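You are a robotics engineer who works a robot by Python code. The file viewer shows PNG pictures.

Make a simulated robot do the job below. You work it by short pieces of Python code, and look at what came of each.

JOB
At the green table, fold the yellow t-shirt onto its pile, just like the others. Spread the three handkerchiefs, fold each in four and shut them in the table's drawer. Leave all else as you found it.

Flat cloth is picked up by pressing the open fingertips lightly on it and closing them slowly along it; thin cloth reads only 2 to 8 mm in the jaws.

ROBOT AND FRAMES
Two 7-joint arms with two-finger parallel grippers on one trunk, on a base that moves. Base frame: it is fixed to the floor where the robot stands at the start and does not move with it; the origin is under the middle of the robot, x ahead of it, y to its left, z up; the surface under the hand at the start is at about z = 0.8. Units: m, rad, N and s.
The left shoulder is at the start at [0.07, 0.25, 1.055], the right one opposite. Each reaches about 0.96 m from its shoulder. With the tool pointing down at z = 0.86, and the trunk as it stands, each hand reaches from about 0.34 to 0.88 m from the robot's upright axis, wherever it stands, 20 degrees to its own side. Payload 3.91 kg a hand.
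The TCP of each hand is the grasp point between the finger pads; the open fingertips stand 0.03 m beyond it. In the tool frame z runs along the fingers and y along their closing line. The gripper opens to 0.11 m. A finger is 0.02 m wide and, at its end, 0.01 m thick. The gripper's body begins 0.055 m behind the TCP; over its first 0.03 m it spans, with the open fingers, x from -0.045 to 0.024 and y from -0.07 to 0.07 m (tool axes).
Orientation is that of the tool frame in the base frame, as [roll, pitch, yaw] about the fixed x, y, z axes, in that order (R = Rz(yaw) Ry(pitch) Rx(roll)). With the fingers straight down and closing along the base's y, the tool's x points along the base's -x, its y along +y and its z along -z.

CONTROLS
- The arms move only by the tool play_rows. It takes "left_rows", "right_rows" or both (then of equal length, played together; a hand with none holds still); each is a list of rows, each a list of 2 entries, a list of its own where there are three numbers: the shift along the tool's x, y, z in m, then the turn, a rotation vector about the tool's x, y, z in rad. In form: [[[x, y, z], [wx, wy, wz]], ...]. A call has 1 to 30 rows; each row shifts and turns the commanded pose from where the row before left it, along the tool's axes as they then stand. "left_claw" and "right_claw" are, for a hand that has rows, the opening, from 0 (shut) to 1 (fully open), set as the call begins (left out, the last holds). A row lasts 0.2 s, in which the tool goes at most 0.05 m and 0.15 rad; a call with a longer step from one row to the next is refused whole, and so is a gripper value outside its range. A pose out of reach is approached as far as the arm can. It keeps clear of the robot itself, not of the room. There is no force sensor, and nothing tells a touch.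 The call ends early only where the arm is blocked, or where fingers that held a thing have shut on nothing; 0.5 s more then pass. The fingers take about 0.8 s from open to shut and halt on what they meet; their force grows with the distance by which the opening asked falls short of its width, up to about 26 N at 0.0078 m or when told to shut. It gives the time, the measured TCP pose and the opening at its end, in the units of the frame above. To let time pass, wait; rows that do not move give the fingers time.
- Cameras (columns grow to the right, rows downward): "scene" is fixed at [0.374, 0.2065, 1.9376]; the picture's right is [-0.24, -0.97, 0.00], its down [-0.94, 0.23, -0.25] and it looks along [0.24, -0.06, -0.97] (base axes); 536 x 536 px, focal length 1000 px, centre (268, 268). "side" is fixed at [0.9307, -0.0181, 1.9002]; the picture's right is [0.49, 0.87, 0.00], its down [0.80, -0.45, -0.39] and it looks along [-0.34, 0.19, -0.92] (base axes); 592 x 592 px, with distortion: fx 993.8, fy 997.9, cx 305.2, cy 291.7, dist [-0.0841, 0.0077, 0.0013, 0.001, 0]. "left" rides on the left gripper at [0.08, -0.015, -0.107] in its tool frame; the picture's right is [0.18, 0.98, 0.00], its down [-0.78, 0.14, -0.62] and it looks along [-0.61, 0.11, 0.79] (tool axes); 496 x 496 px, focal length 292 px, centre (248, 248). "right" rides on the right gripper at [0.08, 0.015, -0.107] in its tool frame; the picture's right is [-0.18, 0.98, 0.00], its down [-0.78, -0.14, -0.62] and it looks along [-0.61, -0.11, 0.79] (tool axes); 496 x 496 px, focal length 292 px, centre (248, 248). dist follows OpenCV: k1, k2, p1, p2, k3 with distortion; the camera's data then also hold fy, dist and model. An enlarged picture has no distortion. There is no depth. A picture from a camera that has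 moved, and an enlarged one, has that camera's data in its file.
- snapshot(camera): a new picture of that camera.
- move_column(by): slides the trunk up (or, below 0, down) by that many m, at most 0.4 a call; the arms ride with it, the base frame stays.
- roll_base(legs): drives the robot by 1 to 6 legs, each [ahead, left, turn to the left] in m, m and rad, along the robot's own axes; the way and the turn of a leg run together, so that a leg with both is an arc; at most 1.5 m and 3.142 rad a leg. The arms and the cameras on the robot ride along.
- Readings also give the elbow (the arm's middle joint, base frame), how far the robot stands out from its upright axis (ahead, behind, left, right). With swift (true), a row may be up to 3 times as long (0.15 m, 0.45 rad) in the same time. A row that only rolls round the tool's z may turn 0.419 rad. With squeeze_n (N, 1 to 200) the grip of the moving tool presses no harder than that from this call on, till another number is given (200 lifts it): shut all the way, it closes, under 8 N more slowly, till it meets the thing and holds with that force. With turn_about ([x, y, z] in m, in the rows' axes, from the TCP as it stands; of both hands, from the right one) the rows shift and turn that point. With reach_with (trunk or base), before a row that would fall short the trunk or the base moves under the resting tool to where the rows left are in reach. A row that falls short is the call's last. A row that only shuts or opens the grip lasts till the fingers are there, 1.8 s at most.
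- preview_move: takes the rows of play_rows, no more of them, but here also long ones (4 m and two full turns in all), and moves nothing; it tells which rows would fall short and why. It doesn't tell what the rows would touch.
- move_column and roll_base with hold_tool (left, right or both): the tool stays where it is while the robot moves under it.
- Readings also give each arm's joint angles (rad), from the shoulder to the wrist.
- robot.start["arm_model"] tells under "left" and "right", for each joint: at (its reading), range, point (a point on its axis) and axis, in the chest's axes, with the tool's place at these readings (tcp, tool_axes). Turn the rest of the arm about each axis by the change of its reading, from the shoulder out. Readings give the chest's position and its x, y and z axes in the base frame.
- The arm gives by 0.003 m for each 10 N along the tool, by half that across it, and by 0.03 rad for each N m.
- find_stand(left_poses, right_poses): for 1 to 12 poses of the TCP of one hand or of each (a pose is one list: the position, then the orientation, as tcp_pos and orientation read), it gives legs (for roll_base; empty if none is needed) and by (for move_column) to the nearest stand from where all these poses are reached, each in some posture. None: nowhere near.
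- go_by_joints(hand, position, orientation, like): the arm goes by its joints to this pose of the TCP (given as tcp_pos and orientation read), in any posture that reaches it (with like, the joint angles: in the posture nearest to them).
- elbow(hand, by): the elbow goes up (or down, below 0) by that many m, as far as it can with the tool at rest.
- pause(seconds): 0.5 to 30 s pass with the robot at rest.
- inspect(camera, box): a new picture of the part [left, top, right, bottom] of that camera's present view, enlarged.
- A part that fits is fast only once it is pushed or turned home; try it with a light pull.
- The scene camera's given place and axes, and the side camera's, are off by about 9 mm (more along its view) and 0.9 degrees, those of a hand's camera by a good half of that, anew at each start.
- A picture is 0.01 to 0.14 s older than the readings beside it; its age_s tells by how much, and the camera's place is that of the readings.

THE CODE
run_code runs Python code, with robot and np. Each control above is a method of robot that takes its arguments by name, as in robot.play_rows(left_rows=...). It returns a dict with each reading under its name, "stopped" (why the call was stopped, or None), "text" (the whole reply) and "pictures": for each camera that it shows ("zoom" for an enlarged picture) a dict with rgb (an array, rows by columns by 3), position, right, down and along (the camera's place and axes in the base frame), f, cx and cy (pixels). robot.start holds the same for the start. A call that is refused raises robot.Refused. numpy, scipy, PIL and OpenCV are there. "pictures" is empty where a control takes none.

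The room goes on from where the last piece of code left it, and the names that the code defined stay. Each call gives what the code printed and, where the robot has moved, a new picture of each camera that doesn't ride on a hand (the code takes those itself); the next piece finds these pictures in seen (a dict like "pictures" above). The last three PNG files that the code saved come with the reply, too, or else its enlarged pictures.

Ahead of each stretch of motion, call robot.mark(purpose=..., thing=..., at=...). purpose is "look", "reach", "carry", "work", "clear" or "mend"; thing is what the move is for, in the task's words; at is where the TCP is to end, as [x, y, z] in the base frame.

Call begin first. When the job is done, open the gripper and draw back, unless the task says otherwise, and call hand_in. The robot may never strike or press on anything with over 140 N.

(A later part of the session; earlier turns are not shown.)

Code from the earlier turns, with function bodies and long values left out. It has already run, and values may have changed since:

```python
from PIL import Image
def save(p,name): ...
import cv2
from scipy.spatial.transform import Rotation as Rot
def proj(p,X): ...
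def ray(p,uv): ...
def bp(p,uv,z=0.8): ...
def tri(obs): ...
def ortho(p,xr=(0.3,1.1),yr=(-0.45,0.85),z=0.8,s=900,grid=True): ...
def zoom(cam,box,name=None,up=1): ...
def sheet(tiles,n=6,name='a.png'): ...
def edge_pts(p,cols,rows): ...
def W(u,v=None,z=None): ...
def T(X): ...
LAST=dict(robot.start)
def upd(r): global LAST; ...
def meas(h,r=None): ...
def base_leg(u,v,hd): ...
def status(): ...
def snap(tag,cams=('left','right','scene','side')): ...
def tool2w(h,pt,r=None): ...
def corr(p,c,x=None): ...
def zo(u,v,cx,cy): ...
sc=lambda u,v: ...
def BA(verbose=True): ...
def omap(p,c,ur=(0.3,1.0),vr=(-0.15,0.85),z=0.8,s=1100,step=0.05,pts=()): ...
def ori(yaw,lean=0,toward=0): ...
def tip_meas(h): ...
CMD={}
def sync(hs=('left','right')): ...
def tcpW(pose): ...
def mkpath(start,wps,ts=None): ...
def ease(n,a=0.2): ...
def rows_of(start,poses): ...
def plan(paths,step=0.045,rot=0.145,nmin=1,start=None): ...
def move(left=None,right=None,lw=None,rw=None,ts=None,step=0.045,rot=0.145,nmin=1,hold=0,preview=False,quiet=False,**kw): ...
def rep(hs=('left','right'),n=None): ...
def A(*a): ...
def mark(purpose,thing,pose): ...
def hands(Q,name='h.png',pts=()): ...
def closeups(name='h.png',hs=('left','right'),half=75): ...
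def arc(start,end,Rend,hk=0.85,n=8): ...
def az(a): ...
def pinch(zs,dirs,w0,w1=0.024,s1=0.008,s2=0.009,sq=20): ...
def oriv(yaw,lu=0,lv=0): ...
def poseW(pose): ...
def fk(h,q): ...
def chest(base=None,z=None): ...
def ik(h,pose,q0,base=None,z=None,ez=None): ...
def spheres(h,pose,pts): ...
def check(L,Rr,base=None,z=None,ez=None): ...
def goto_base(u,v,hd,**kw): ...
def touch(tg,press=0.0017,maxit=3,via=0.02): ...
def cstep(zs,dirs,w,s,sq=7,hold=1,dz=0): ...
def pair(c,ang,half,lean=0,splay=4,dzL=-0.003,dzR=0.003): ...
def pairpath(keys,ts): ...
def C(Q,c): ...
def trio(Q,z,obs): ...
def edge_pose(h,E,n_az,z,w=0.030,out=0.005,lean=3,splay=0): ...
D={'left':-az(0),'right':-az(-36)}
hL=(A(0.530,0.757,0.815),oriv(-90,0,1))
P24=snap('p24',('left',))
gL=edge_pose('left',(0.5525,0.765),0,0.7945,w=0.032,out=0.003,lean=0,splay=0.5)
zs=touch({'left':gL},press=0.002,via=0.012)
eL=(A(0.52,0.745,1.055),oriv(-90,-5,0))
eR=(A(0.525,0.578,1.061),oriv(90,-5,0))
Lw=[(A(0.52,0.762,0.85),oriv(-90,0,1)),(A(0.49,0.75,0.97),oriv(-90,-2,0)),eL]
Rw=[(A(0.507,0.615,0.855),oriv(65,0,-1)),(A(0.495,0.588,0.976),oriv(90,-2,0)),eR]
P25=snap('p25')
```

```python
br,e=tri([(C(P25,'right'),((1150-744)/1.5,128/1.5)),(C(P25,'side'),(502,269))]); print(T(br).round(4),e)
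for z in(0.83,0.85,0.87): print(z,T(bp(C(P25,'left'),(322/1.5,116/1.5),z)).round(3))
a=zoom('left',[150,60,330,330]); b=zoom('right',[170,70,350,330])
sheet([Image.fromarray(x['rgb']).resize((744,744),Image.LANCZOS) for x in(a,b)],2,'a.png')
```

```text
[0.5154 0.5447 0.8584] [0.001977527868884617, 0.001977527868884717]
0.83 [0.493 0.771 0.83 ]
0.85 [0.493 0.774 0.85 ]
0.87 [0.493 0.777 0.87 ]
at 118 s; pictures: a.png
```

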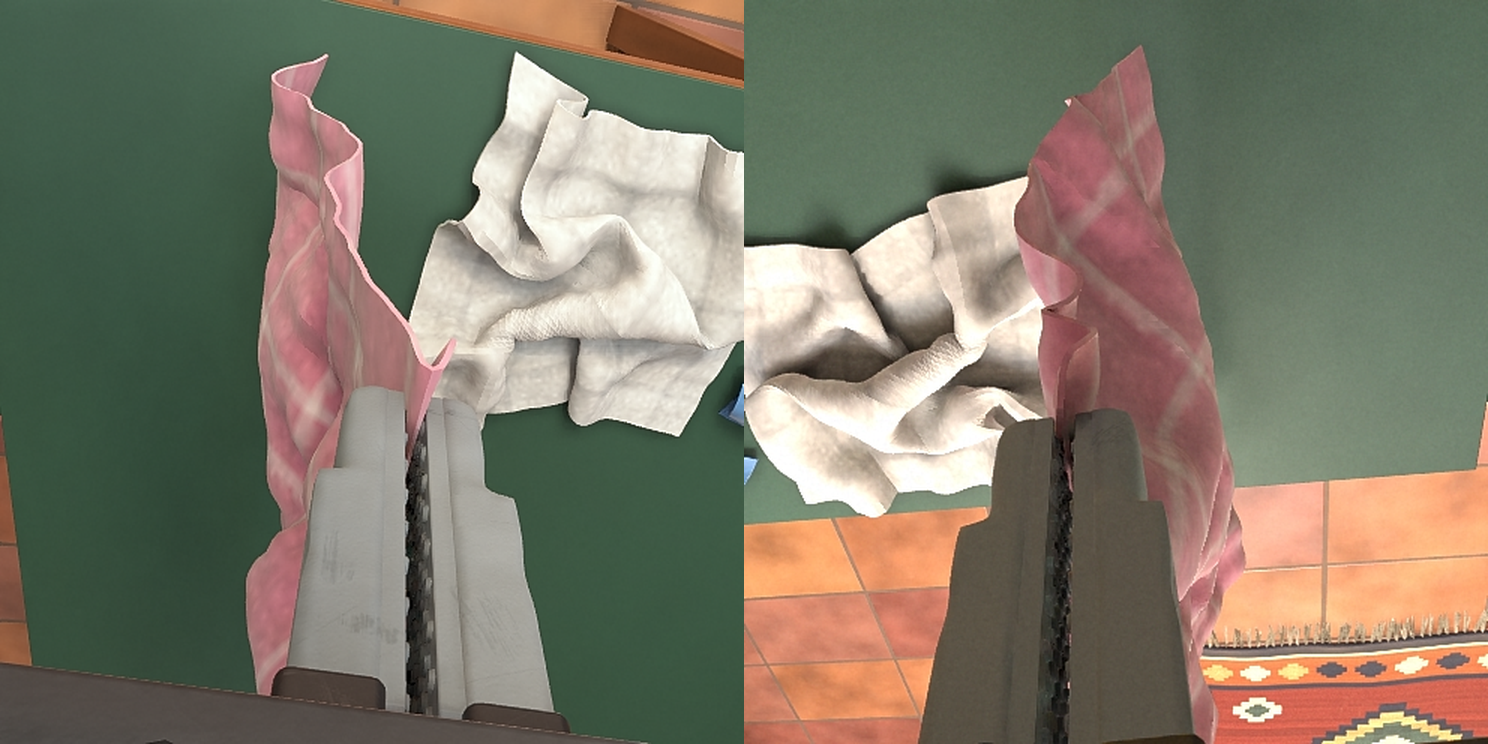

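```python
robot.mark(purpose='carry',thing='pink handkerchief',at=W(0.52,0.355,1.085).tolist())
goto_base(0.04,0.27,0)
def pr(u,v,z,half,lean,ang=90,splay=0): return [u,v,z,ang,half,lean,splay]
def nowkey():
    a,b=CMD['left'],CMD['right']; c=(a[0]+b[0])/2; d=a[0]-b[0]
    ang=np.degrees(np.arctan2(d[1],d[0])); zt=-(a[1].apply([0,0,1])+b[1].apply([0,0,1]))/2
    return [*c,ang,np.linalg.norm(d[:2])/2,np.degrees(np.arcsin(zt@az(ang-90))),0]
def keypath(keys):
    K=np.array(keys,float); d=np.r_[0,np.cumsum(np.maximum(np.linalg.norm(np.diff(K[:,:3],axis=0),axis=1),0.01))]
    fL,fR=pairpath(keys,d/d[-1]); out=[]
    for h,f in(('left',fL),('right',fR)):
        p0,r0=f(0); dp=CMD[h][0]-p0; dr=(CMD[h][1]*r0.inv()).as_rotvec()
        def g(t,f=f,dp=dp,dr=dr):
            p,r=f(t); k=max(0,1-t/0.5); return p+dp*k,Rot.from_rotvec(dr*k)*r
        out.append(g)
    return out
fL,fR=keypath([nowkey(),pr(0.775,0.268,1.035,0.095,-12,91.5)])
mark('carry','pink handkerchief',fL(1))
move(left=fL,right=fR,step=0.035)
P26=snap('p26'); hands(P26)
```

```text
left uvz [0.5161 0.351  1.0847] x [-0.  1.  0.] z [ 0.09  0.   -1.  ] w 0.0023 q [2.136, 0.55, -1.623, 1.916, 2.014, -1.62, -0.202] elb [0.4  0.71 1.24]
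right uvz [0.5224 0.1841 1.0909] x [ 0.01 -1.    0.  ] z [ 0.09  0.   -1.  ] w 0.0023 q [2.136, 0.539, -1.618, 1.888, 2.018, -1.632, -0.222] elb [ 0.41 -0.17  1.24]
base [0.038 0.265] 0.3 chest z 1.0532 t 120.8 stopped None
left tip [0.773  0.3641 1.0323] err mm [0.5 1.1 0.3] rot [-0.1  0.1  0.1] w 0.0023 q [ 1.97  0.32 -1.72  1.17  1.76 -1.55 -0.71]
right tip [0.7778 0.1736 1.0377] err mm [ 0.3  0.6 -0.3] rot [-0.1 -0.2  0.1] w 0.0023 q [ 1.96  0.31 -1.71  1.15  1.76 -1.56 -0.77]
rows 9 t 123.3 chest z 1.0527
at 124 s; pictures: scene, side, h.png
```

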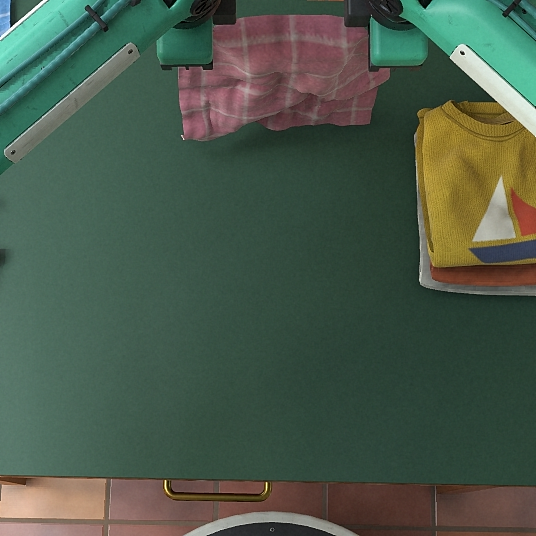

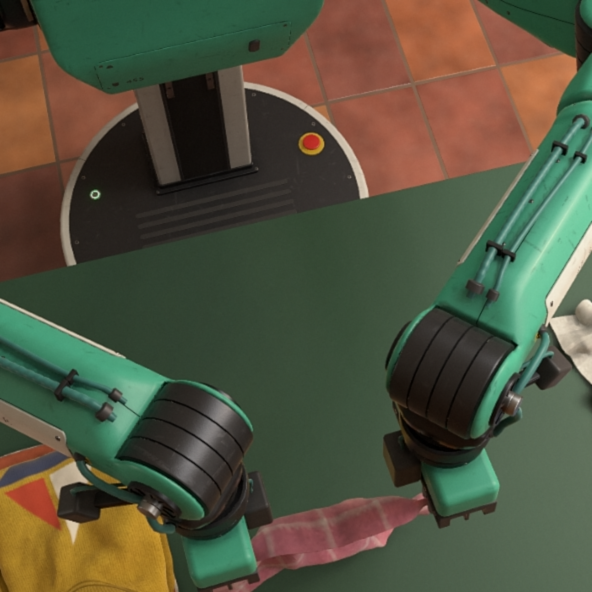

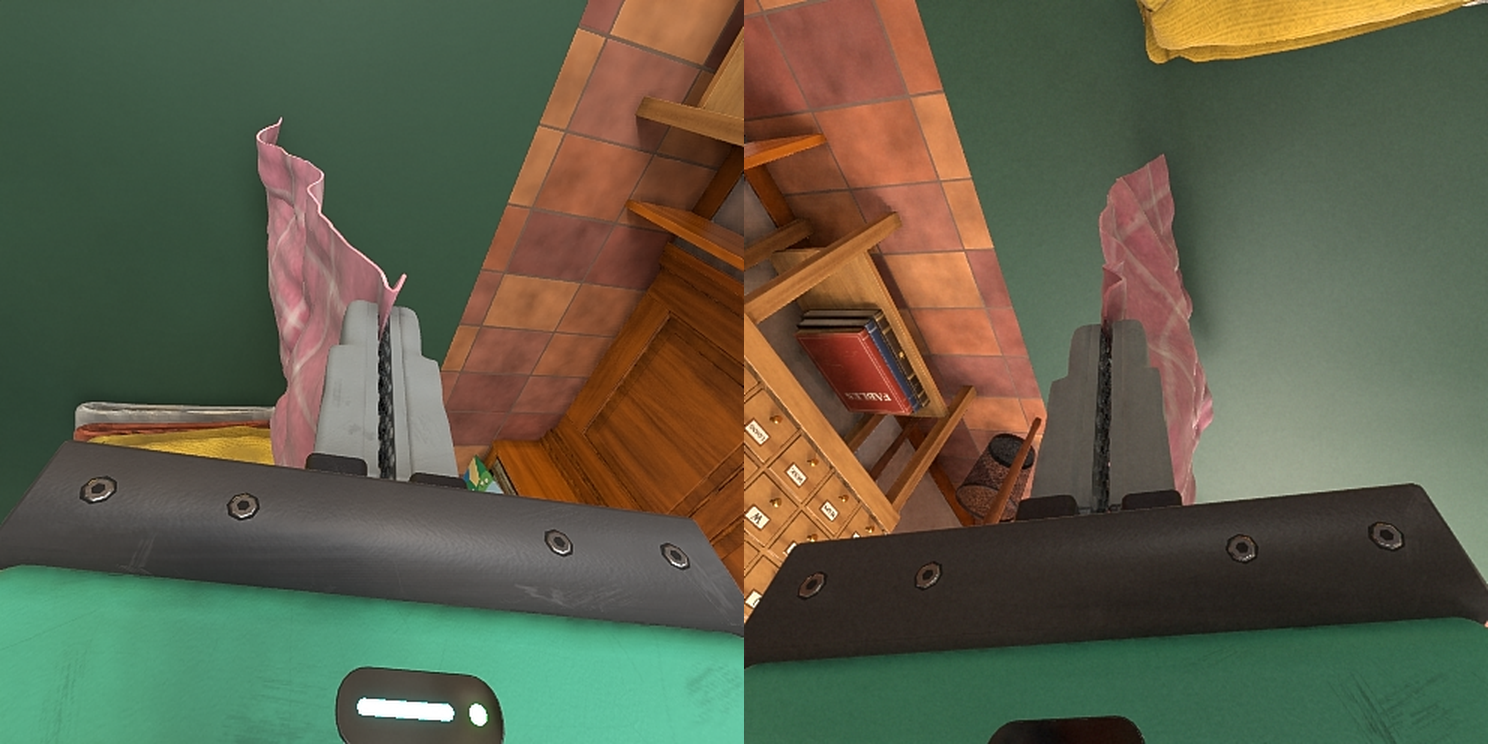

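```python
fL,fR=keypath([nowkey(),pr(0.745,0.268,0.995,0.0955,-14,91.5),pr(0.67,0.268,0.945,0.0955,-18,91.5),pr(0.57,0.268,0.862,0.096,-24,91.5),pr(0.497,0.268,0.817,0.096,-28,91.5)])
r=move(left=fL,right=fR,step=0.03,preview=True)
if 'every row' in r['text']:
    mark('work','pink handkerchief',fL(1))
    move(left=fL,right=fR,step=0.03)
    P27=snap('p27'); hands(P27)
    sheet([omap(P27[c],c,(0.42,0.80),(0.10,0.44),0.803,1900,0.02) for c in('scene','side')],2,'a.png')
```

```text
15 rows: every row is in reach
left tip [0.4952 0.3638 0.8142] err mm [ 0.7 -0.1  0.2] rot [ 0.1  0.  -0. ] w 0.0023 q [ 1.83  0.53 -1.97  2.38  1.05 -1.39  0.39]
right tip [0.4994 0.1731 0.8198] err mm [-0.1  1.1 -0.2] rot [ 0.2  0.3 -0.1] w 0.0023 q [ 1.83  0.55 -1.95  2.38  1.06 -1.37  0.33]
rows 15 t 127.8 chest z 1.0524
at 129 s; pictures: scene, side, h.png, a.png
```

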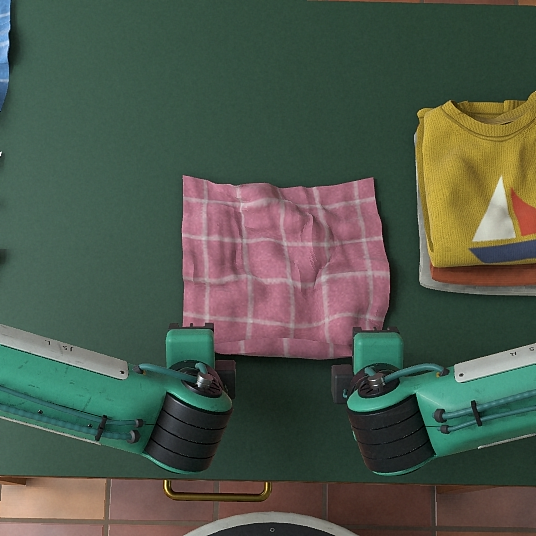

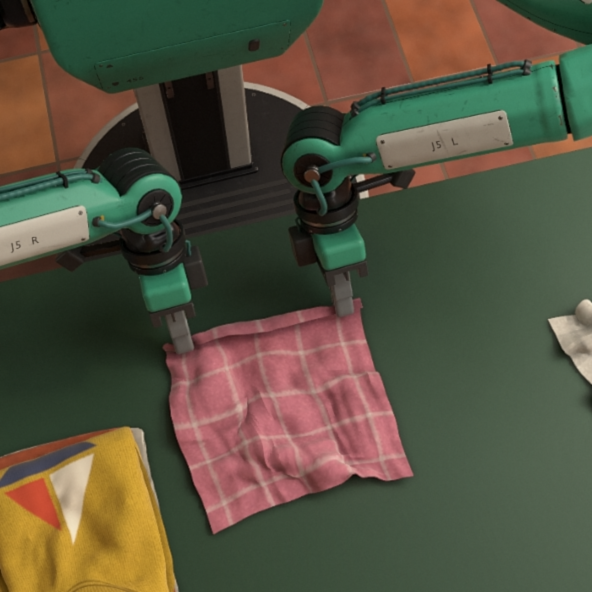

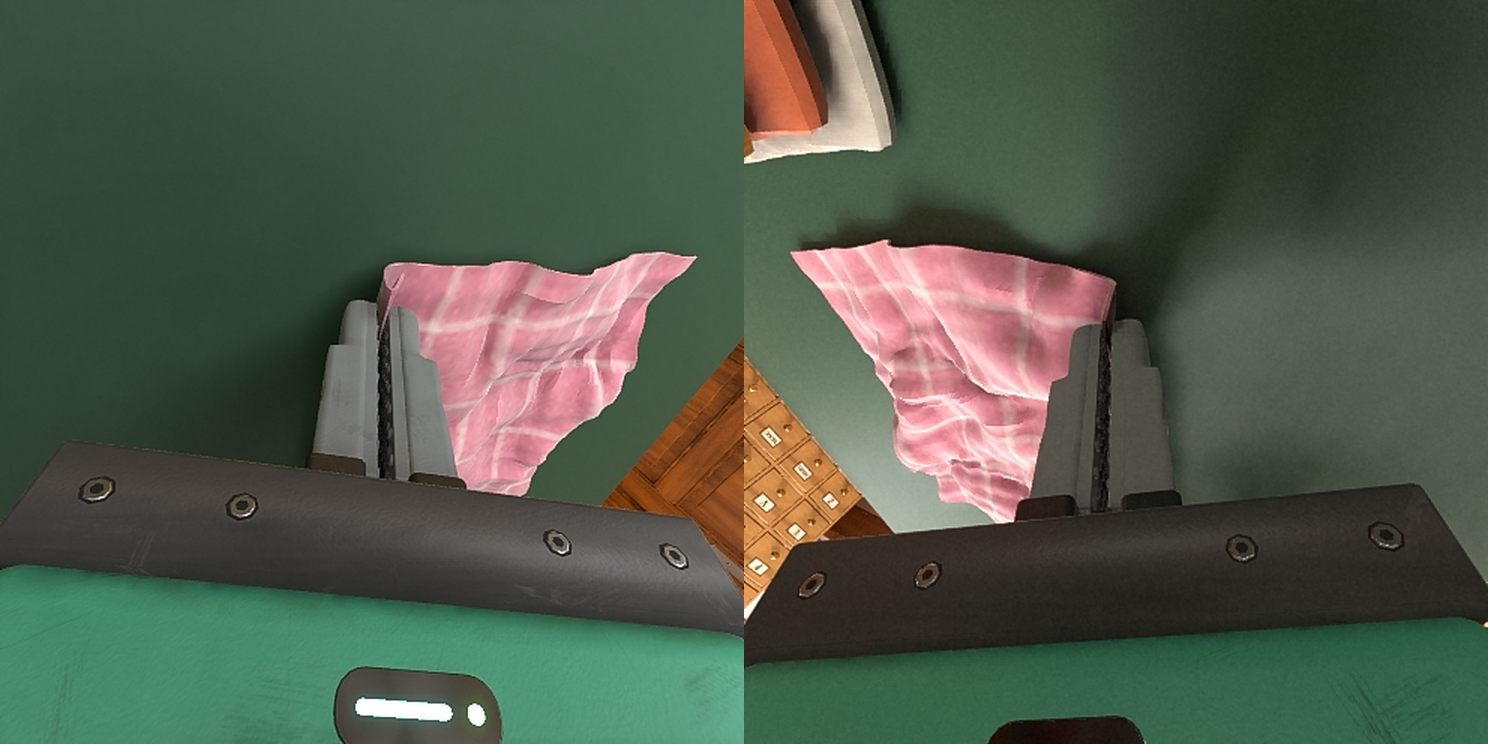

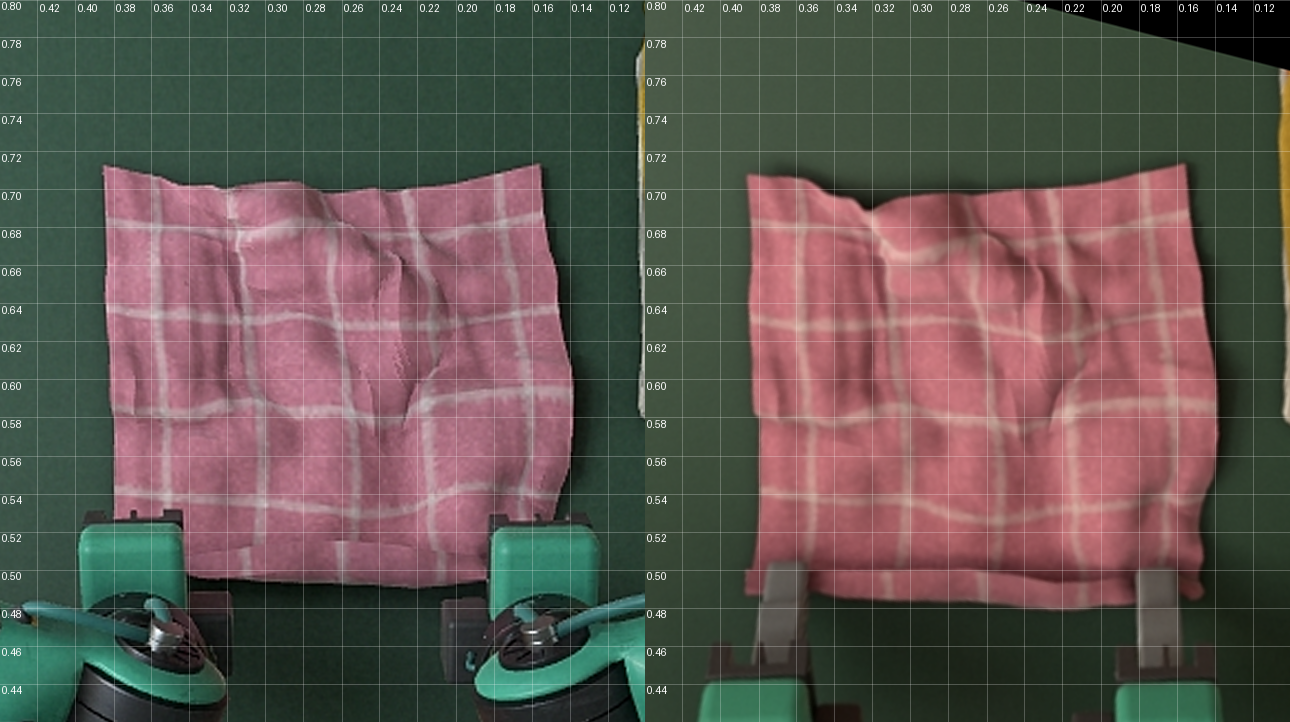

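```python
e=pair((0.490,0.268,0.811),91.5,0.0995,-26,0)
mark('work','pink handkerchief',e[0])
move(left=[e[0]],right=[e[1]],step=0.01,quiet=True)
print(LAST['left_grip_width'],LAST['right_grip_width'])
e=pair((0.484,0.268,0.8125),91.5,0.0995,-20,0)
mark('clear','pink handkerchief',e[0])
move(left=[e[0]],right=[e[1]],lw=0.02,rw=0.02,hold=1)
closeups(); pz=zoom('side',[150,270,430,550],'a.png',1.5)
```

```text
0.0023 0.0023
left tip [0.4815 0.3678 0.8097] err mm [0.1 0.4 0.2] rot [-0.1  0.2  0.2] w 0.0204 q [ 1.83  0.57 -1.94  2.35  1.21 -1.34  0.3 ]
right tip [0.487  0.1685 0.8157] err mm [ 0.4 -0.1  0.2] rot [-0.   0.2  0. ] w 0.0204 q [ 1.83  0.58 -1.93  2.34  1.22 -1.33  0.23]
rows 2 t 130.7 chest z 1.0524
at 131 s; pictures: scene, side, h.png, a.png
```

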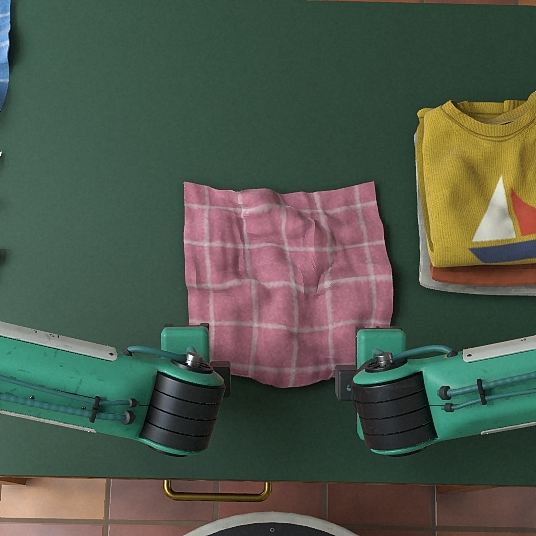

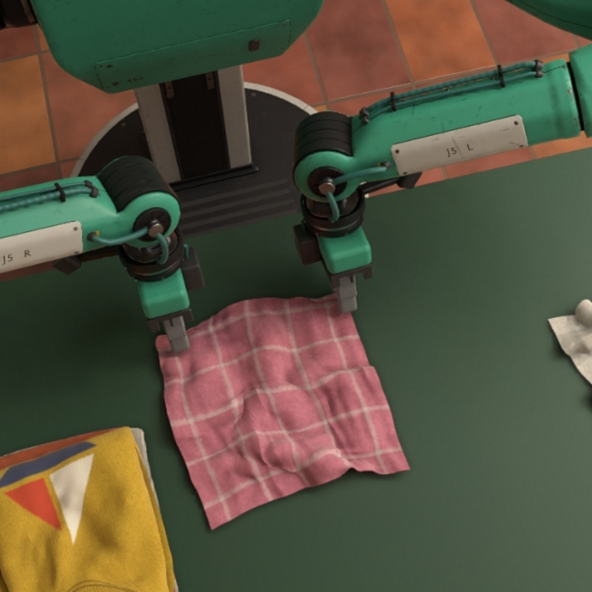

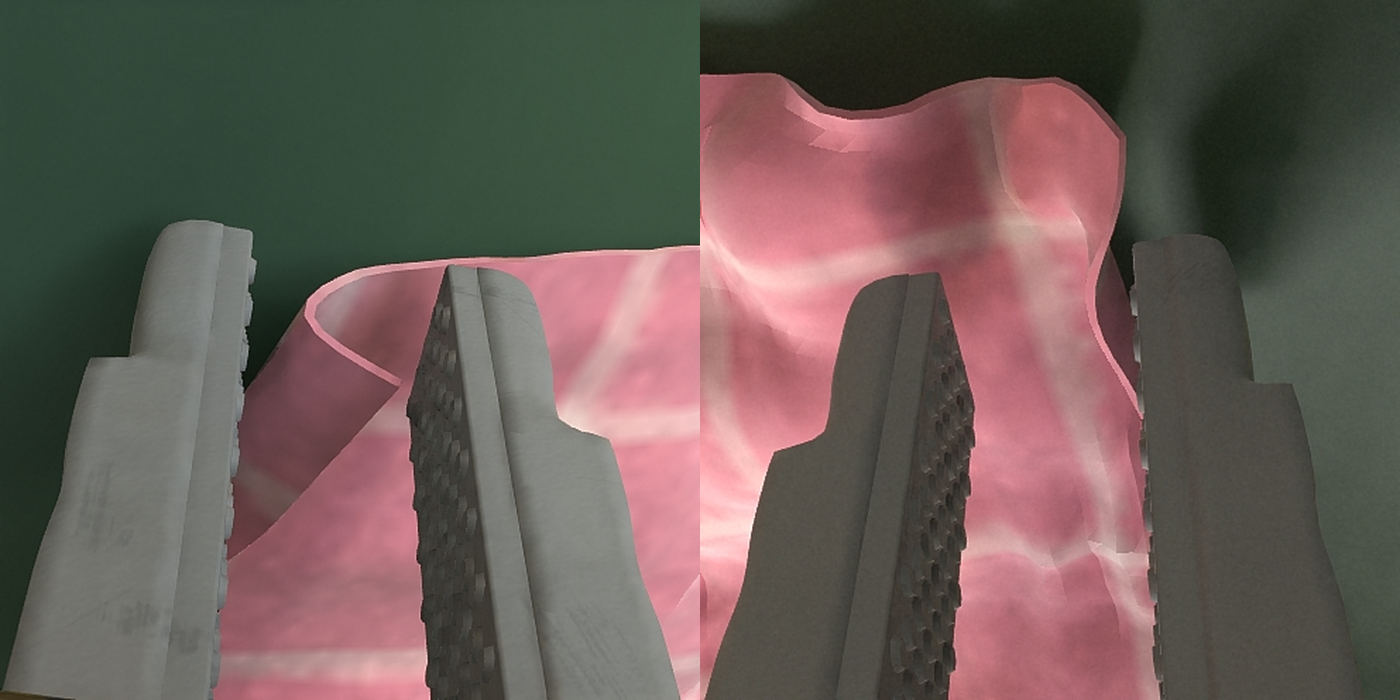

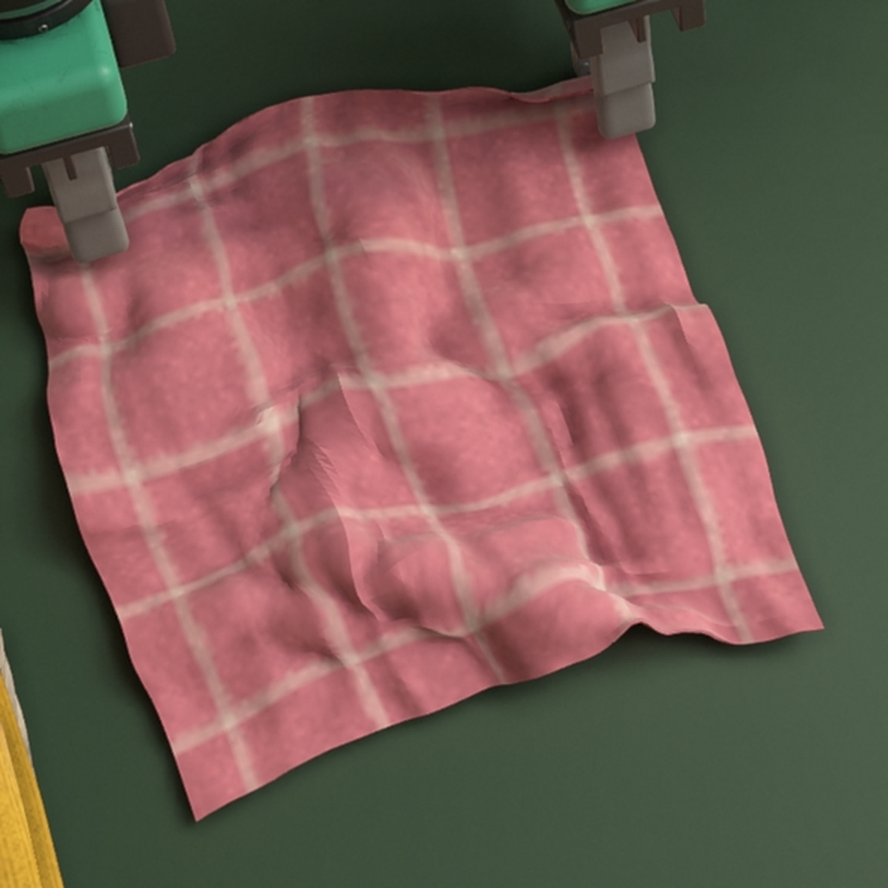

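```python
e1=pair((0.465,0.266,0.8115),91.5,0.0965,-12,0); e2=pair((0.44,0.266,0.818),91.5,0.0965,-6,0); e3=pair((0.44,0.268,0.885),91.5,0.10,0,0)
mark('clear','pink handkerchief',e3[0])
move(left=[e1[0],e2[0],e3[0]],right=[e1[1],e2[1],e3[1]],step=0.02)
P28=snap('p28'); hands(P28)
sheet([omap(P28[c],c,(0.42,0.76),(0.10,0.44),0.803,1900,0.02) for c in('scene','side')],2,'a.png')
```

```text
left tip [0.4378 0.3688 0.8822] err mm [0.4 0.9 0.2] rot [-0.1  0.1 -0. ] w 0.0204 q [ 1.91  0.63 -1.76  2.27  1.78 -1.4   0.05]
right tip [0.4432 0.1689 0.888 ] err mm [0.6 0.8 0. ] rot [ 0.1  0.1 -0.1] w 0.0204 q [ 1.91  0.62 -1.75  2.25  1.8  -1.41  0.  ]
rows 10 t 133.3 chest z 1.0535
at 133 s; pictures: scene, side, h.png, a.png
```

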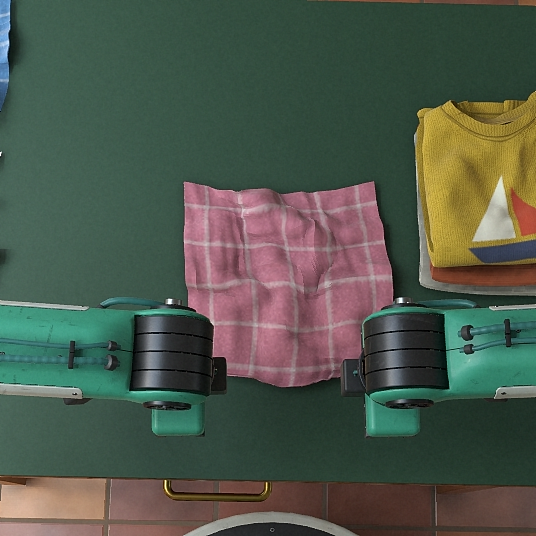

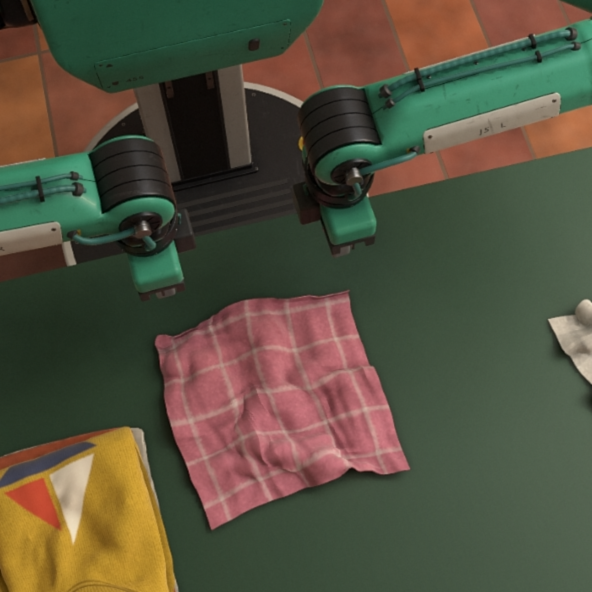

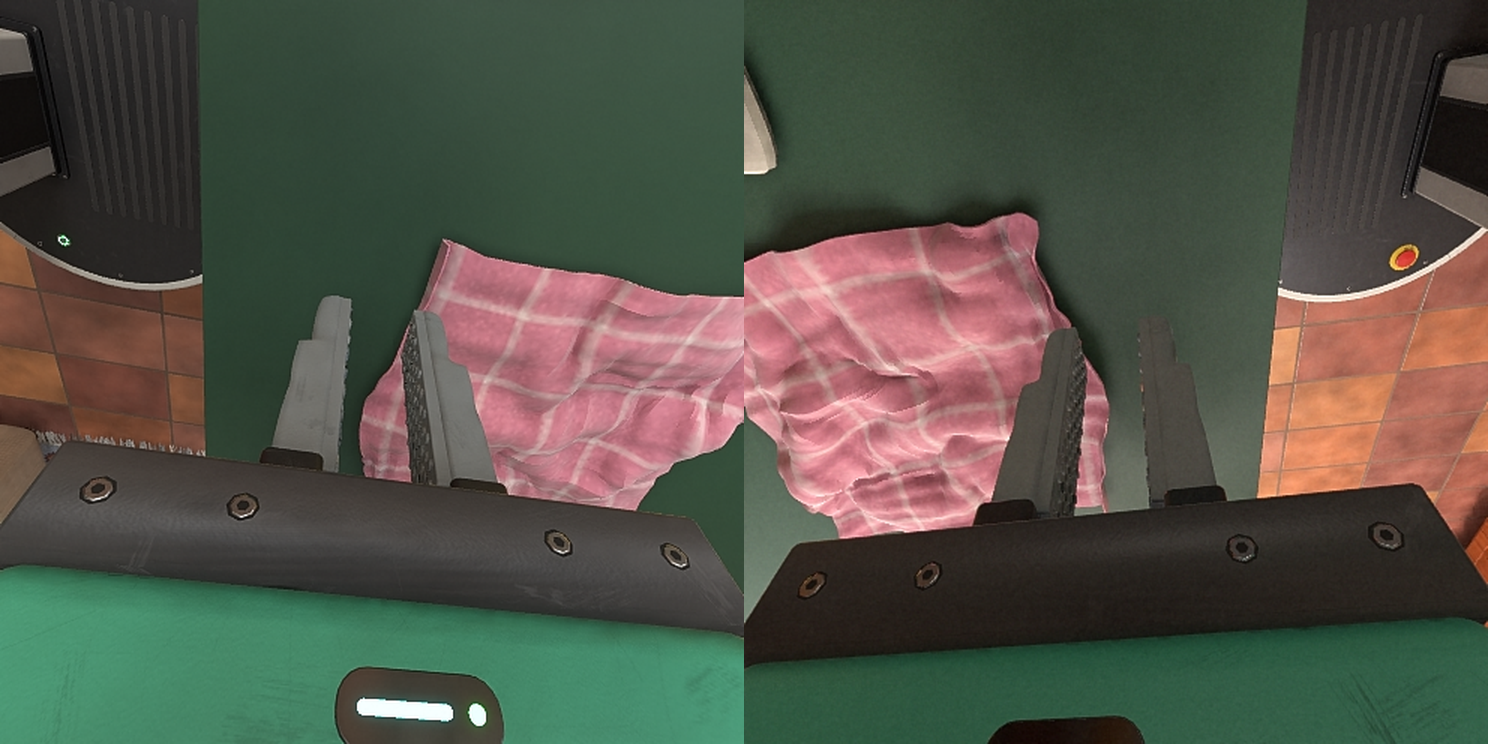

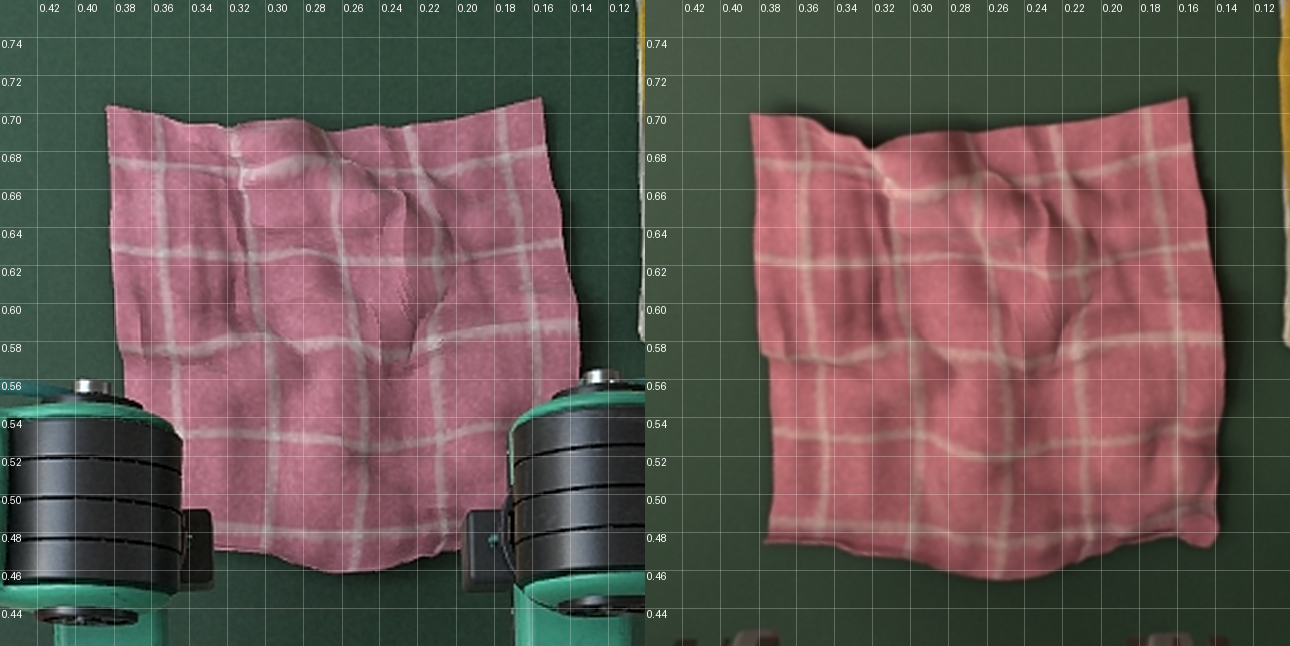

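```python
def cover(Q,c,ur,vr,z=0.803,s=1000):
    im=np.array(omap(Q[c],c,ur,vr,z,s,0)).astype(int)
    hsv=cv2.cvtColor(im.astype(np.uint8),cv2.COLOR_RGB2HSV)
    green=(im[...,1]>=im[...,0])&(im[...,1]>=im[...,2])&(im.max(2)<135)
    m=(~green&(im.max(2)>60)).astype(np.uint8)
    m=cv2.morphologyEx(m,cv2.MORPH_OPEN,np.ones((3,3))); n,l,st,_=cv2.connectedComponentsWithStats(m); k=1+st[1:,4].argmax(); m=(l==k).astype(np.uint8)
    cs=max(cv2.findContours(m,cv2.RETR_EXTERNAL,cv2.CHAIN_APPROX_NONE)[0],key=cv2.contourArea)
    return cv2.contourArea(cs)/s/s,cv2.contourArea(cv2.convexHull(cs))/s/s,cv2.minAreaRect(cs)
print(cover(P28,'side',(0.44,0.76),(0.115,0.44)))
for n,(a,b) in {'ridge':((0.655,0.229),(0.650,0.231)),'farbump':((0.69,0.317),(0.68,0.32)),'cross':((0.579,0.254),(0.574,0.255)),'FL':((0.704,0.383),(0.70,0.384)),'FR':((0.708,0.155),(0.708,0.155)),'rightmid':((0.588,0.136),(0.582,0.137))}.items():
    print(n,trio(P28,0.803,{'scene':a,'side':b}))
a=zoom('left',[230,120,430,320]); b=zoom('right',[40,100,260,320])
sheet([Image.fromarray(x['rgb']).resize((744,744),Image.LANCZOS) for x in(a,b)],2,'a.png')
```

```text
(0.054421, 0.05847, ((181.0145263671875, 180.03488159179688), (250.83401489257812, 247.25221252441406), 87.9726791381836))
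ridge (array([0.6521, 0.2302, 0.8125]), array([0.0006, 0.0006]))
farbump (array([0.6837, 0.3174, 0.8217]), array([0.0008, 0.0008]))
cross (array([0.5768, 0.2545, 0.8122]), array([0.0002, 0.0002]))
FL (array([0.7014, 0.3826, 0.8105]), array([0.0002, 0.0002]))
FR (array([0.708, 0.155, 0.803]), array([0., 0.]))
rightmid (array([0.5852, 0.1376, 0.814 ]), array([0.0001, 0.0001]))
at 133 s; pictures: a.png
```

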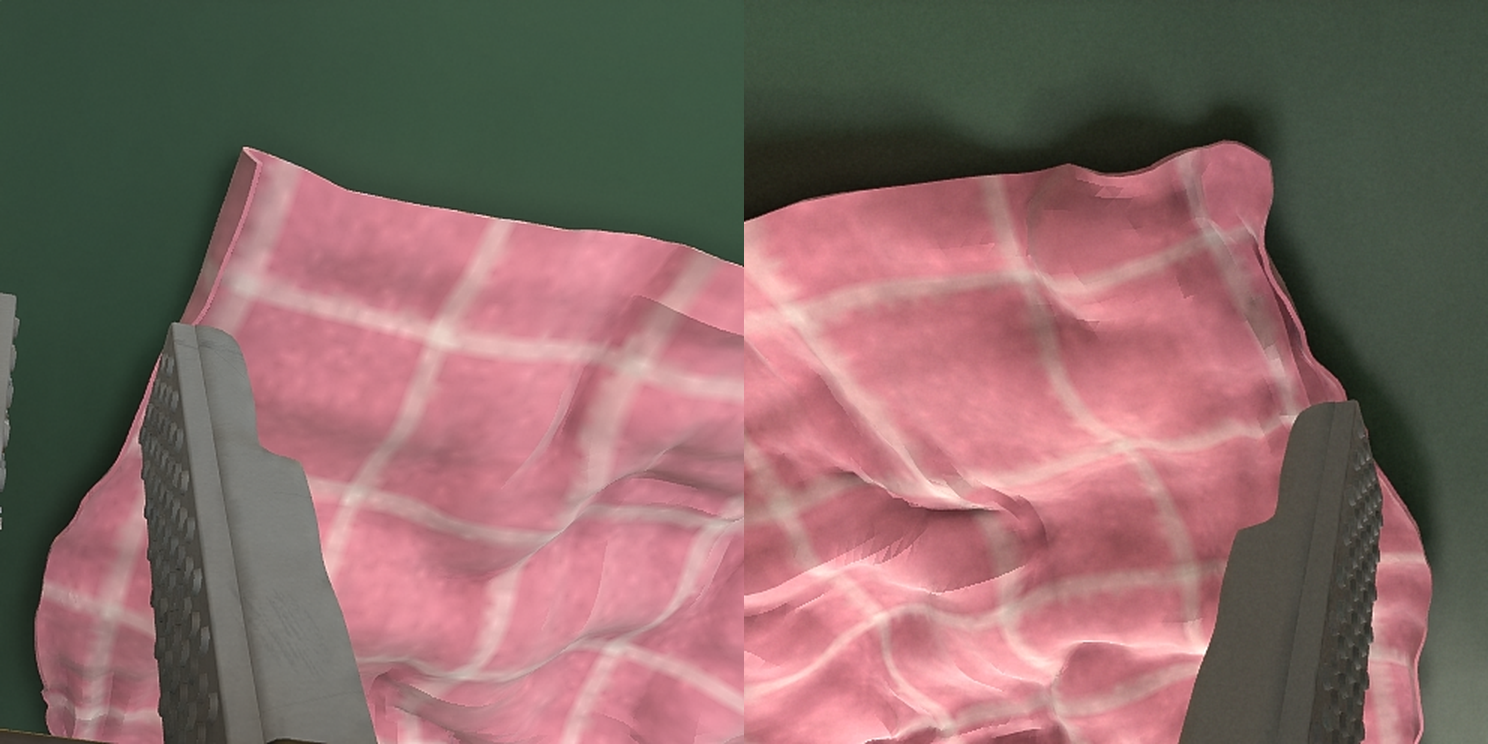

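```python
gL=(A(0.612,0.355,0.7955),oriv(-90)); gR=(A(0.619,0.172,0.8015),oriv(90))
mark('work','pink handkerchief',gL)
move(left=[(A(0.56,0.358,0.87),gL[1]),(gL[0]+A(0,0,0.03),gL[1])],right=[(A(0.566,0.171,0.876),gR[1]),(gR[0]+A(0,0,0.03),gR[1])],lw=0.11,rw=0.11,quiet=True)
zs=touch({'left':gL,'right':gR},press=0.0018)
move(left=[(A(0.612,0.375,zs['left']),None)],right=[(A(0.619,0.152,zs['right']),None)],step=0.005,hold=1)
P29=snap('p29',('scene','side'))
move(left=[(CMD['left'][0]+A(0,0,0.03),None),(A(0.60,0.385,0.89),None)],right=[(CMD['right'][0]+A(0,0,0.03),None),(A(0.606,0.17,0.90),None)],lw=None,step=0.03,quiet=True)
P30=snap('p30'); hands(P30)
sheet([omap(Q['side'],'side',(0.42,0.76),(0.10,0.44),0.803,1900,0.02) for Q in(P29,P30)],2,'a.png')
```

```text
touch {'left': (0.7972, 1.7), 'right': (0.8031, 1.6)}
left tip [0.612  0.3748 0.7971] err mm [-0.  -0.2  1.7] rot [-0.2  0.3  0.2] w 0.1094 q [ 1.72  0.53 -1.86  1.76  1.66 -1.34 -0.38]
right tip [0.6208 0.1542 0.8034] err mm [1.8 2.2 2.1] rot [ 0.1 -0.6  0.1] w 0.11 q [ 1.73  0.54 -1.85  1.75  1.66 -1.35 -0.39]
rows 6 t 138.0 chest z 1.0536
at 139 s; pictures: scene, side, h.png, a.png
```

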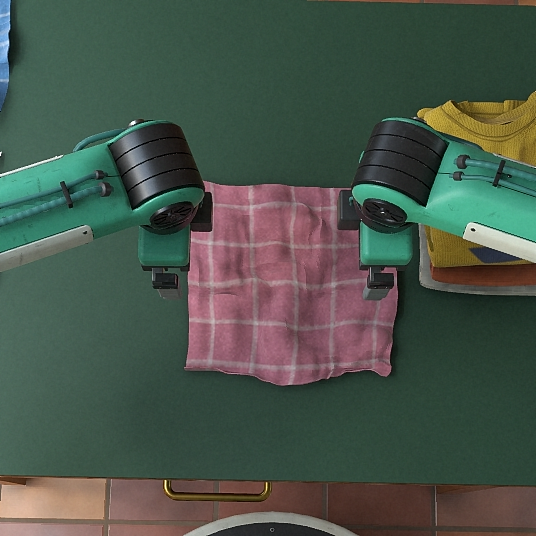

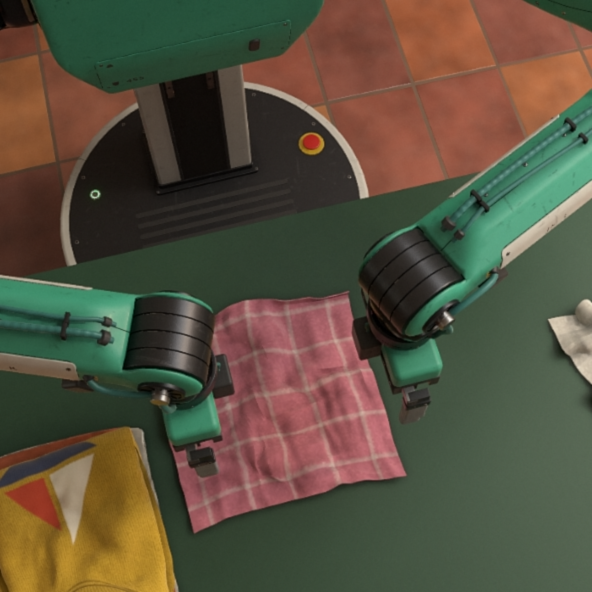

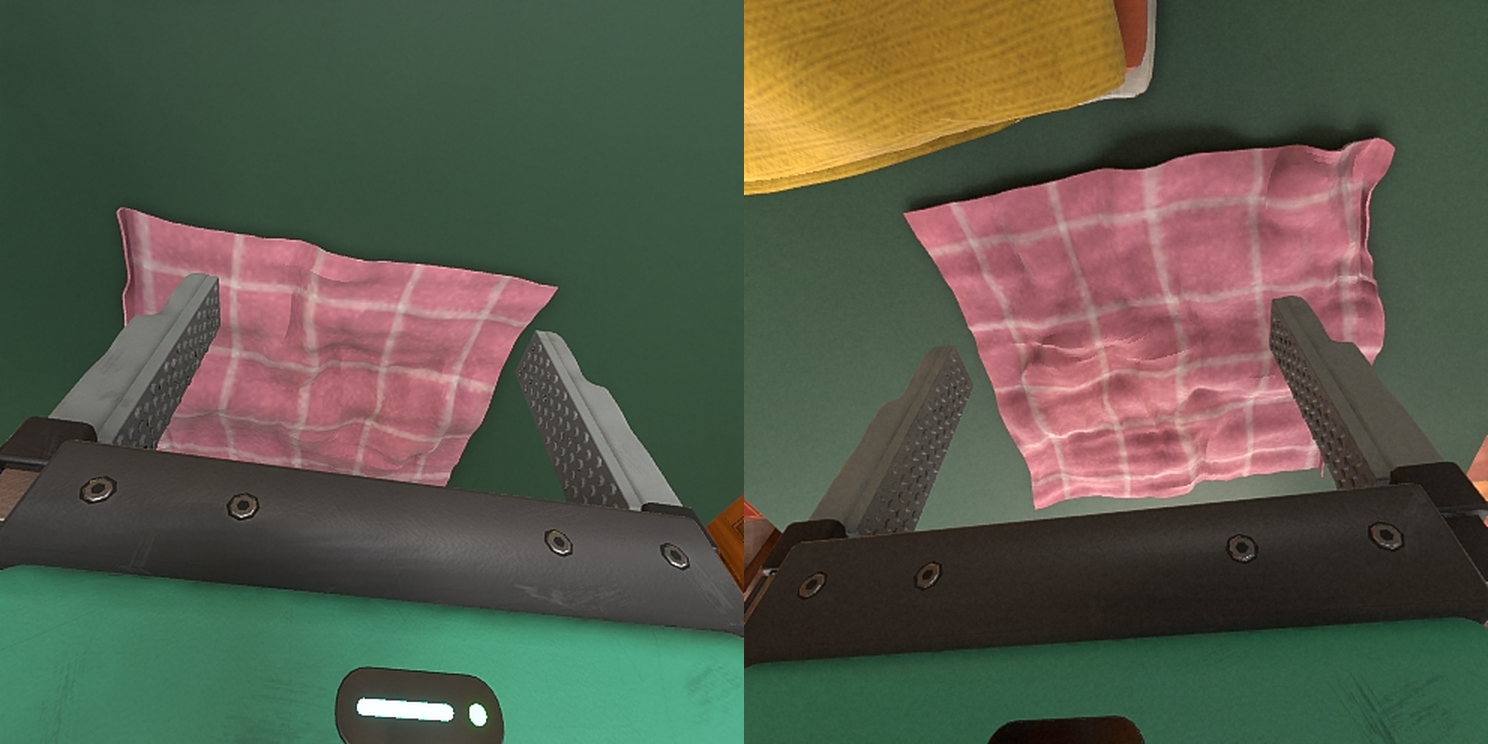

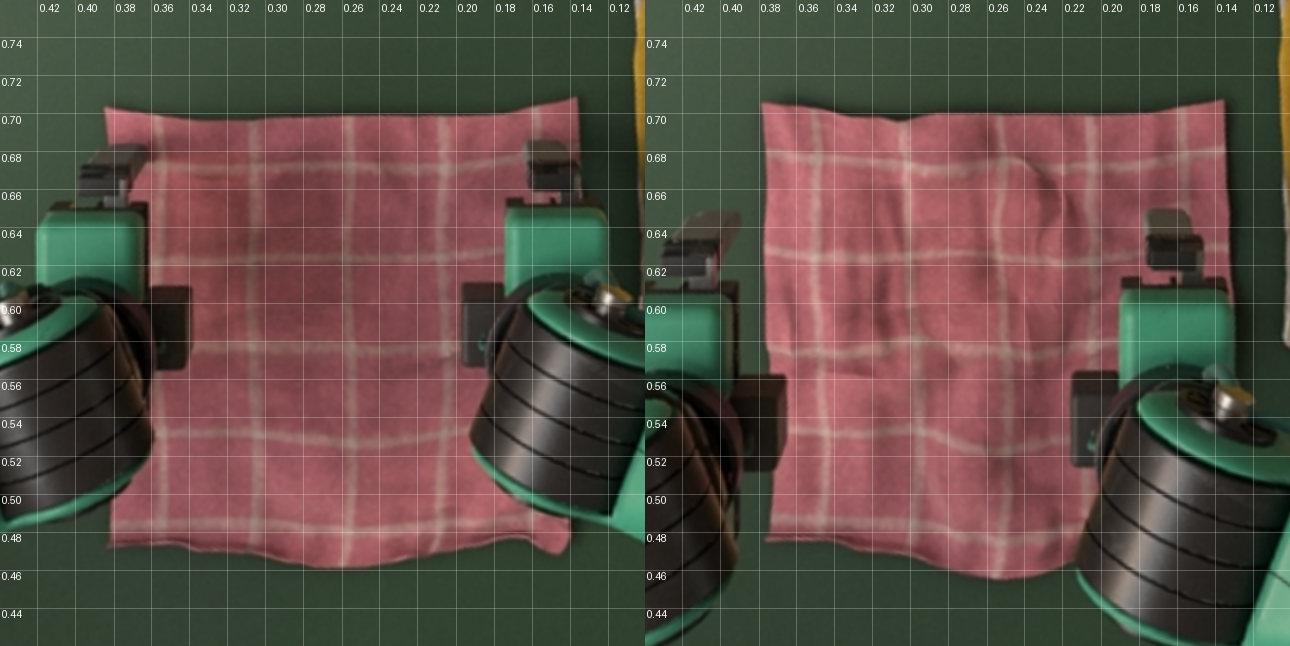

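```python
gL=edge_pose('left',(0.5845,0.766),180,0.838,w=0.027,out=0.003,lean=0,splay=1); gR=edge_pose('right',(0.574,0.612),180,0.843,w=0.027,out=0.003,lean=0,splay=1)
mark('reach','white handkerchief',gL)
goto_base(-0.01,0.60,0)
check([gL],[gR],ez=0.08)
move(left=[(gL[0]+A(-0.005,-0.01,0.025),gL[1]),gL],right=[(gR[0]+A(-0.005,-0.025,0.025),gR[1]),gR],lw=0.027,rw=0.027,step=0.035)
P31=snap('p31'); hands(P31)
sheet([omap(P31['left'],'left',(0.53,0.68),(0.66,0.81),0.798,4500,0.01),omap(P31['right'],'right',(0.53,0.68),(0.56,0.71),0.804,4500,0.01)],2,'a.png')
```

```text
left uvz [0.5543 0.7136 0.9199] x [ 0.  1. -0.] z [-0. -0. -1.] w 0.1094 q [1.864, 0.578, -1.792, 1.803, 1.796, -1.459, -0.387] elb [0.39 1.05 1.15]
right uvz [0.5601 0.4987 0.9297] x [-0.01 -1.    0.  ] z [ 0. -0. -1.] w 0.11 q [1.869, 0.524, -1.778, 1.761, 1.81, -1.47, -0.367] elb [0.4  0.16 1.15]
base [-0.009  0.594] 0.1 chest z 1.053 t 141.9 stopped None
[0.595 0.766 0.838] clr 0.046 11 11 err 0.000 0.000 [ 1.8  0.6 -1.9  1.7  1.8 -1.3 -0.6] [ 1.8  0.2 -1.8  1.5  1.8 -1.4 -0.3]
left tip [0.5948 0.7668 0.8381] err mm [-0.2  0.8  0.1] rot [-0.  -0.   0.1] w 0.0393 q [ 1.77  0.66 -1.83  1.72  1.72 -1.4  -0.54]
right tip [0.5848 0.6116 0.8423] err mm [ 0.3 -0.4 -0.7] rot [0.  0.1 0.1] w 0.0439 q [ 1.76  0.25 -1.79  1.54  1.76 -1.39 -0.32]
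rows 5 t 143.9 chest z 1.0531
at 144 s; pictures: scene, side, h.png, a.png
```

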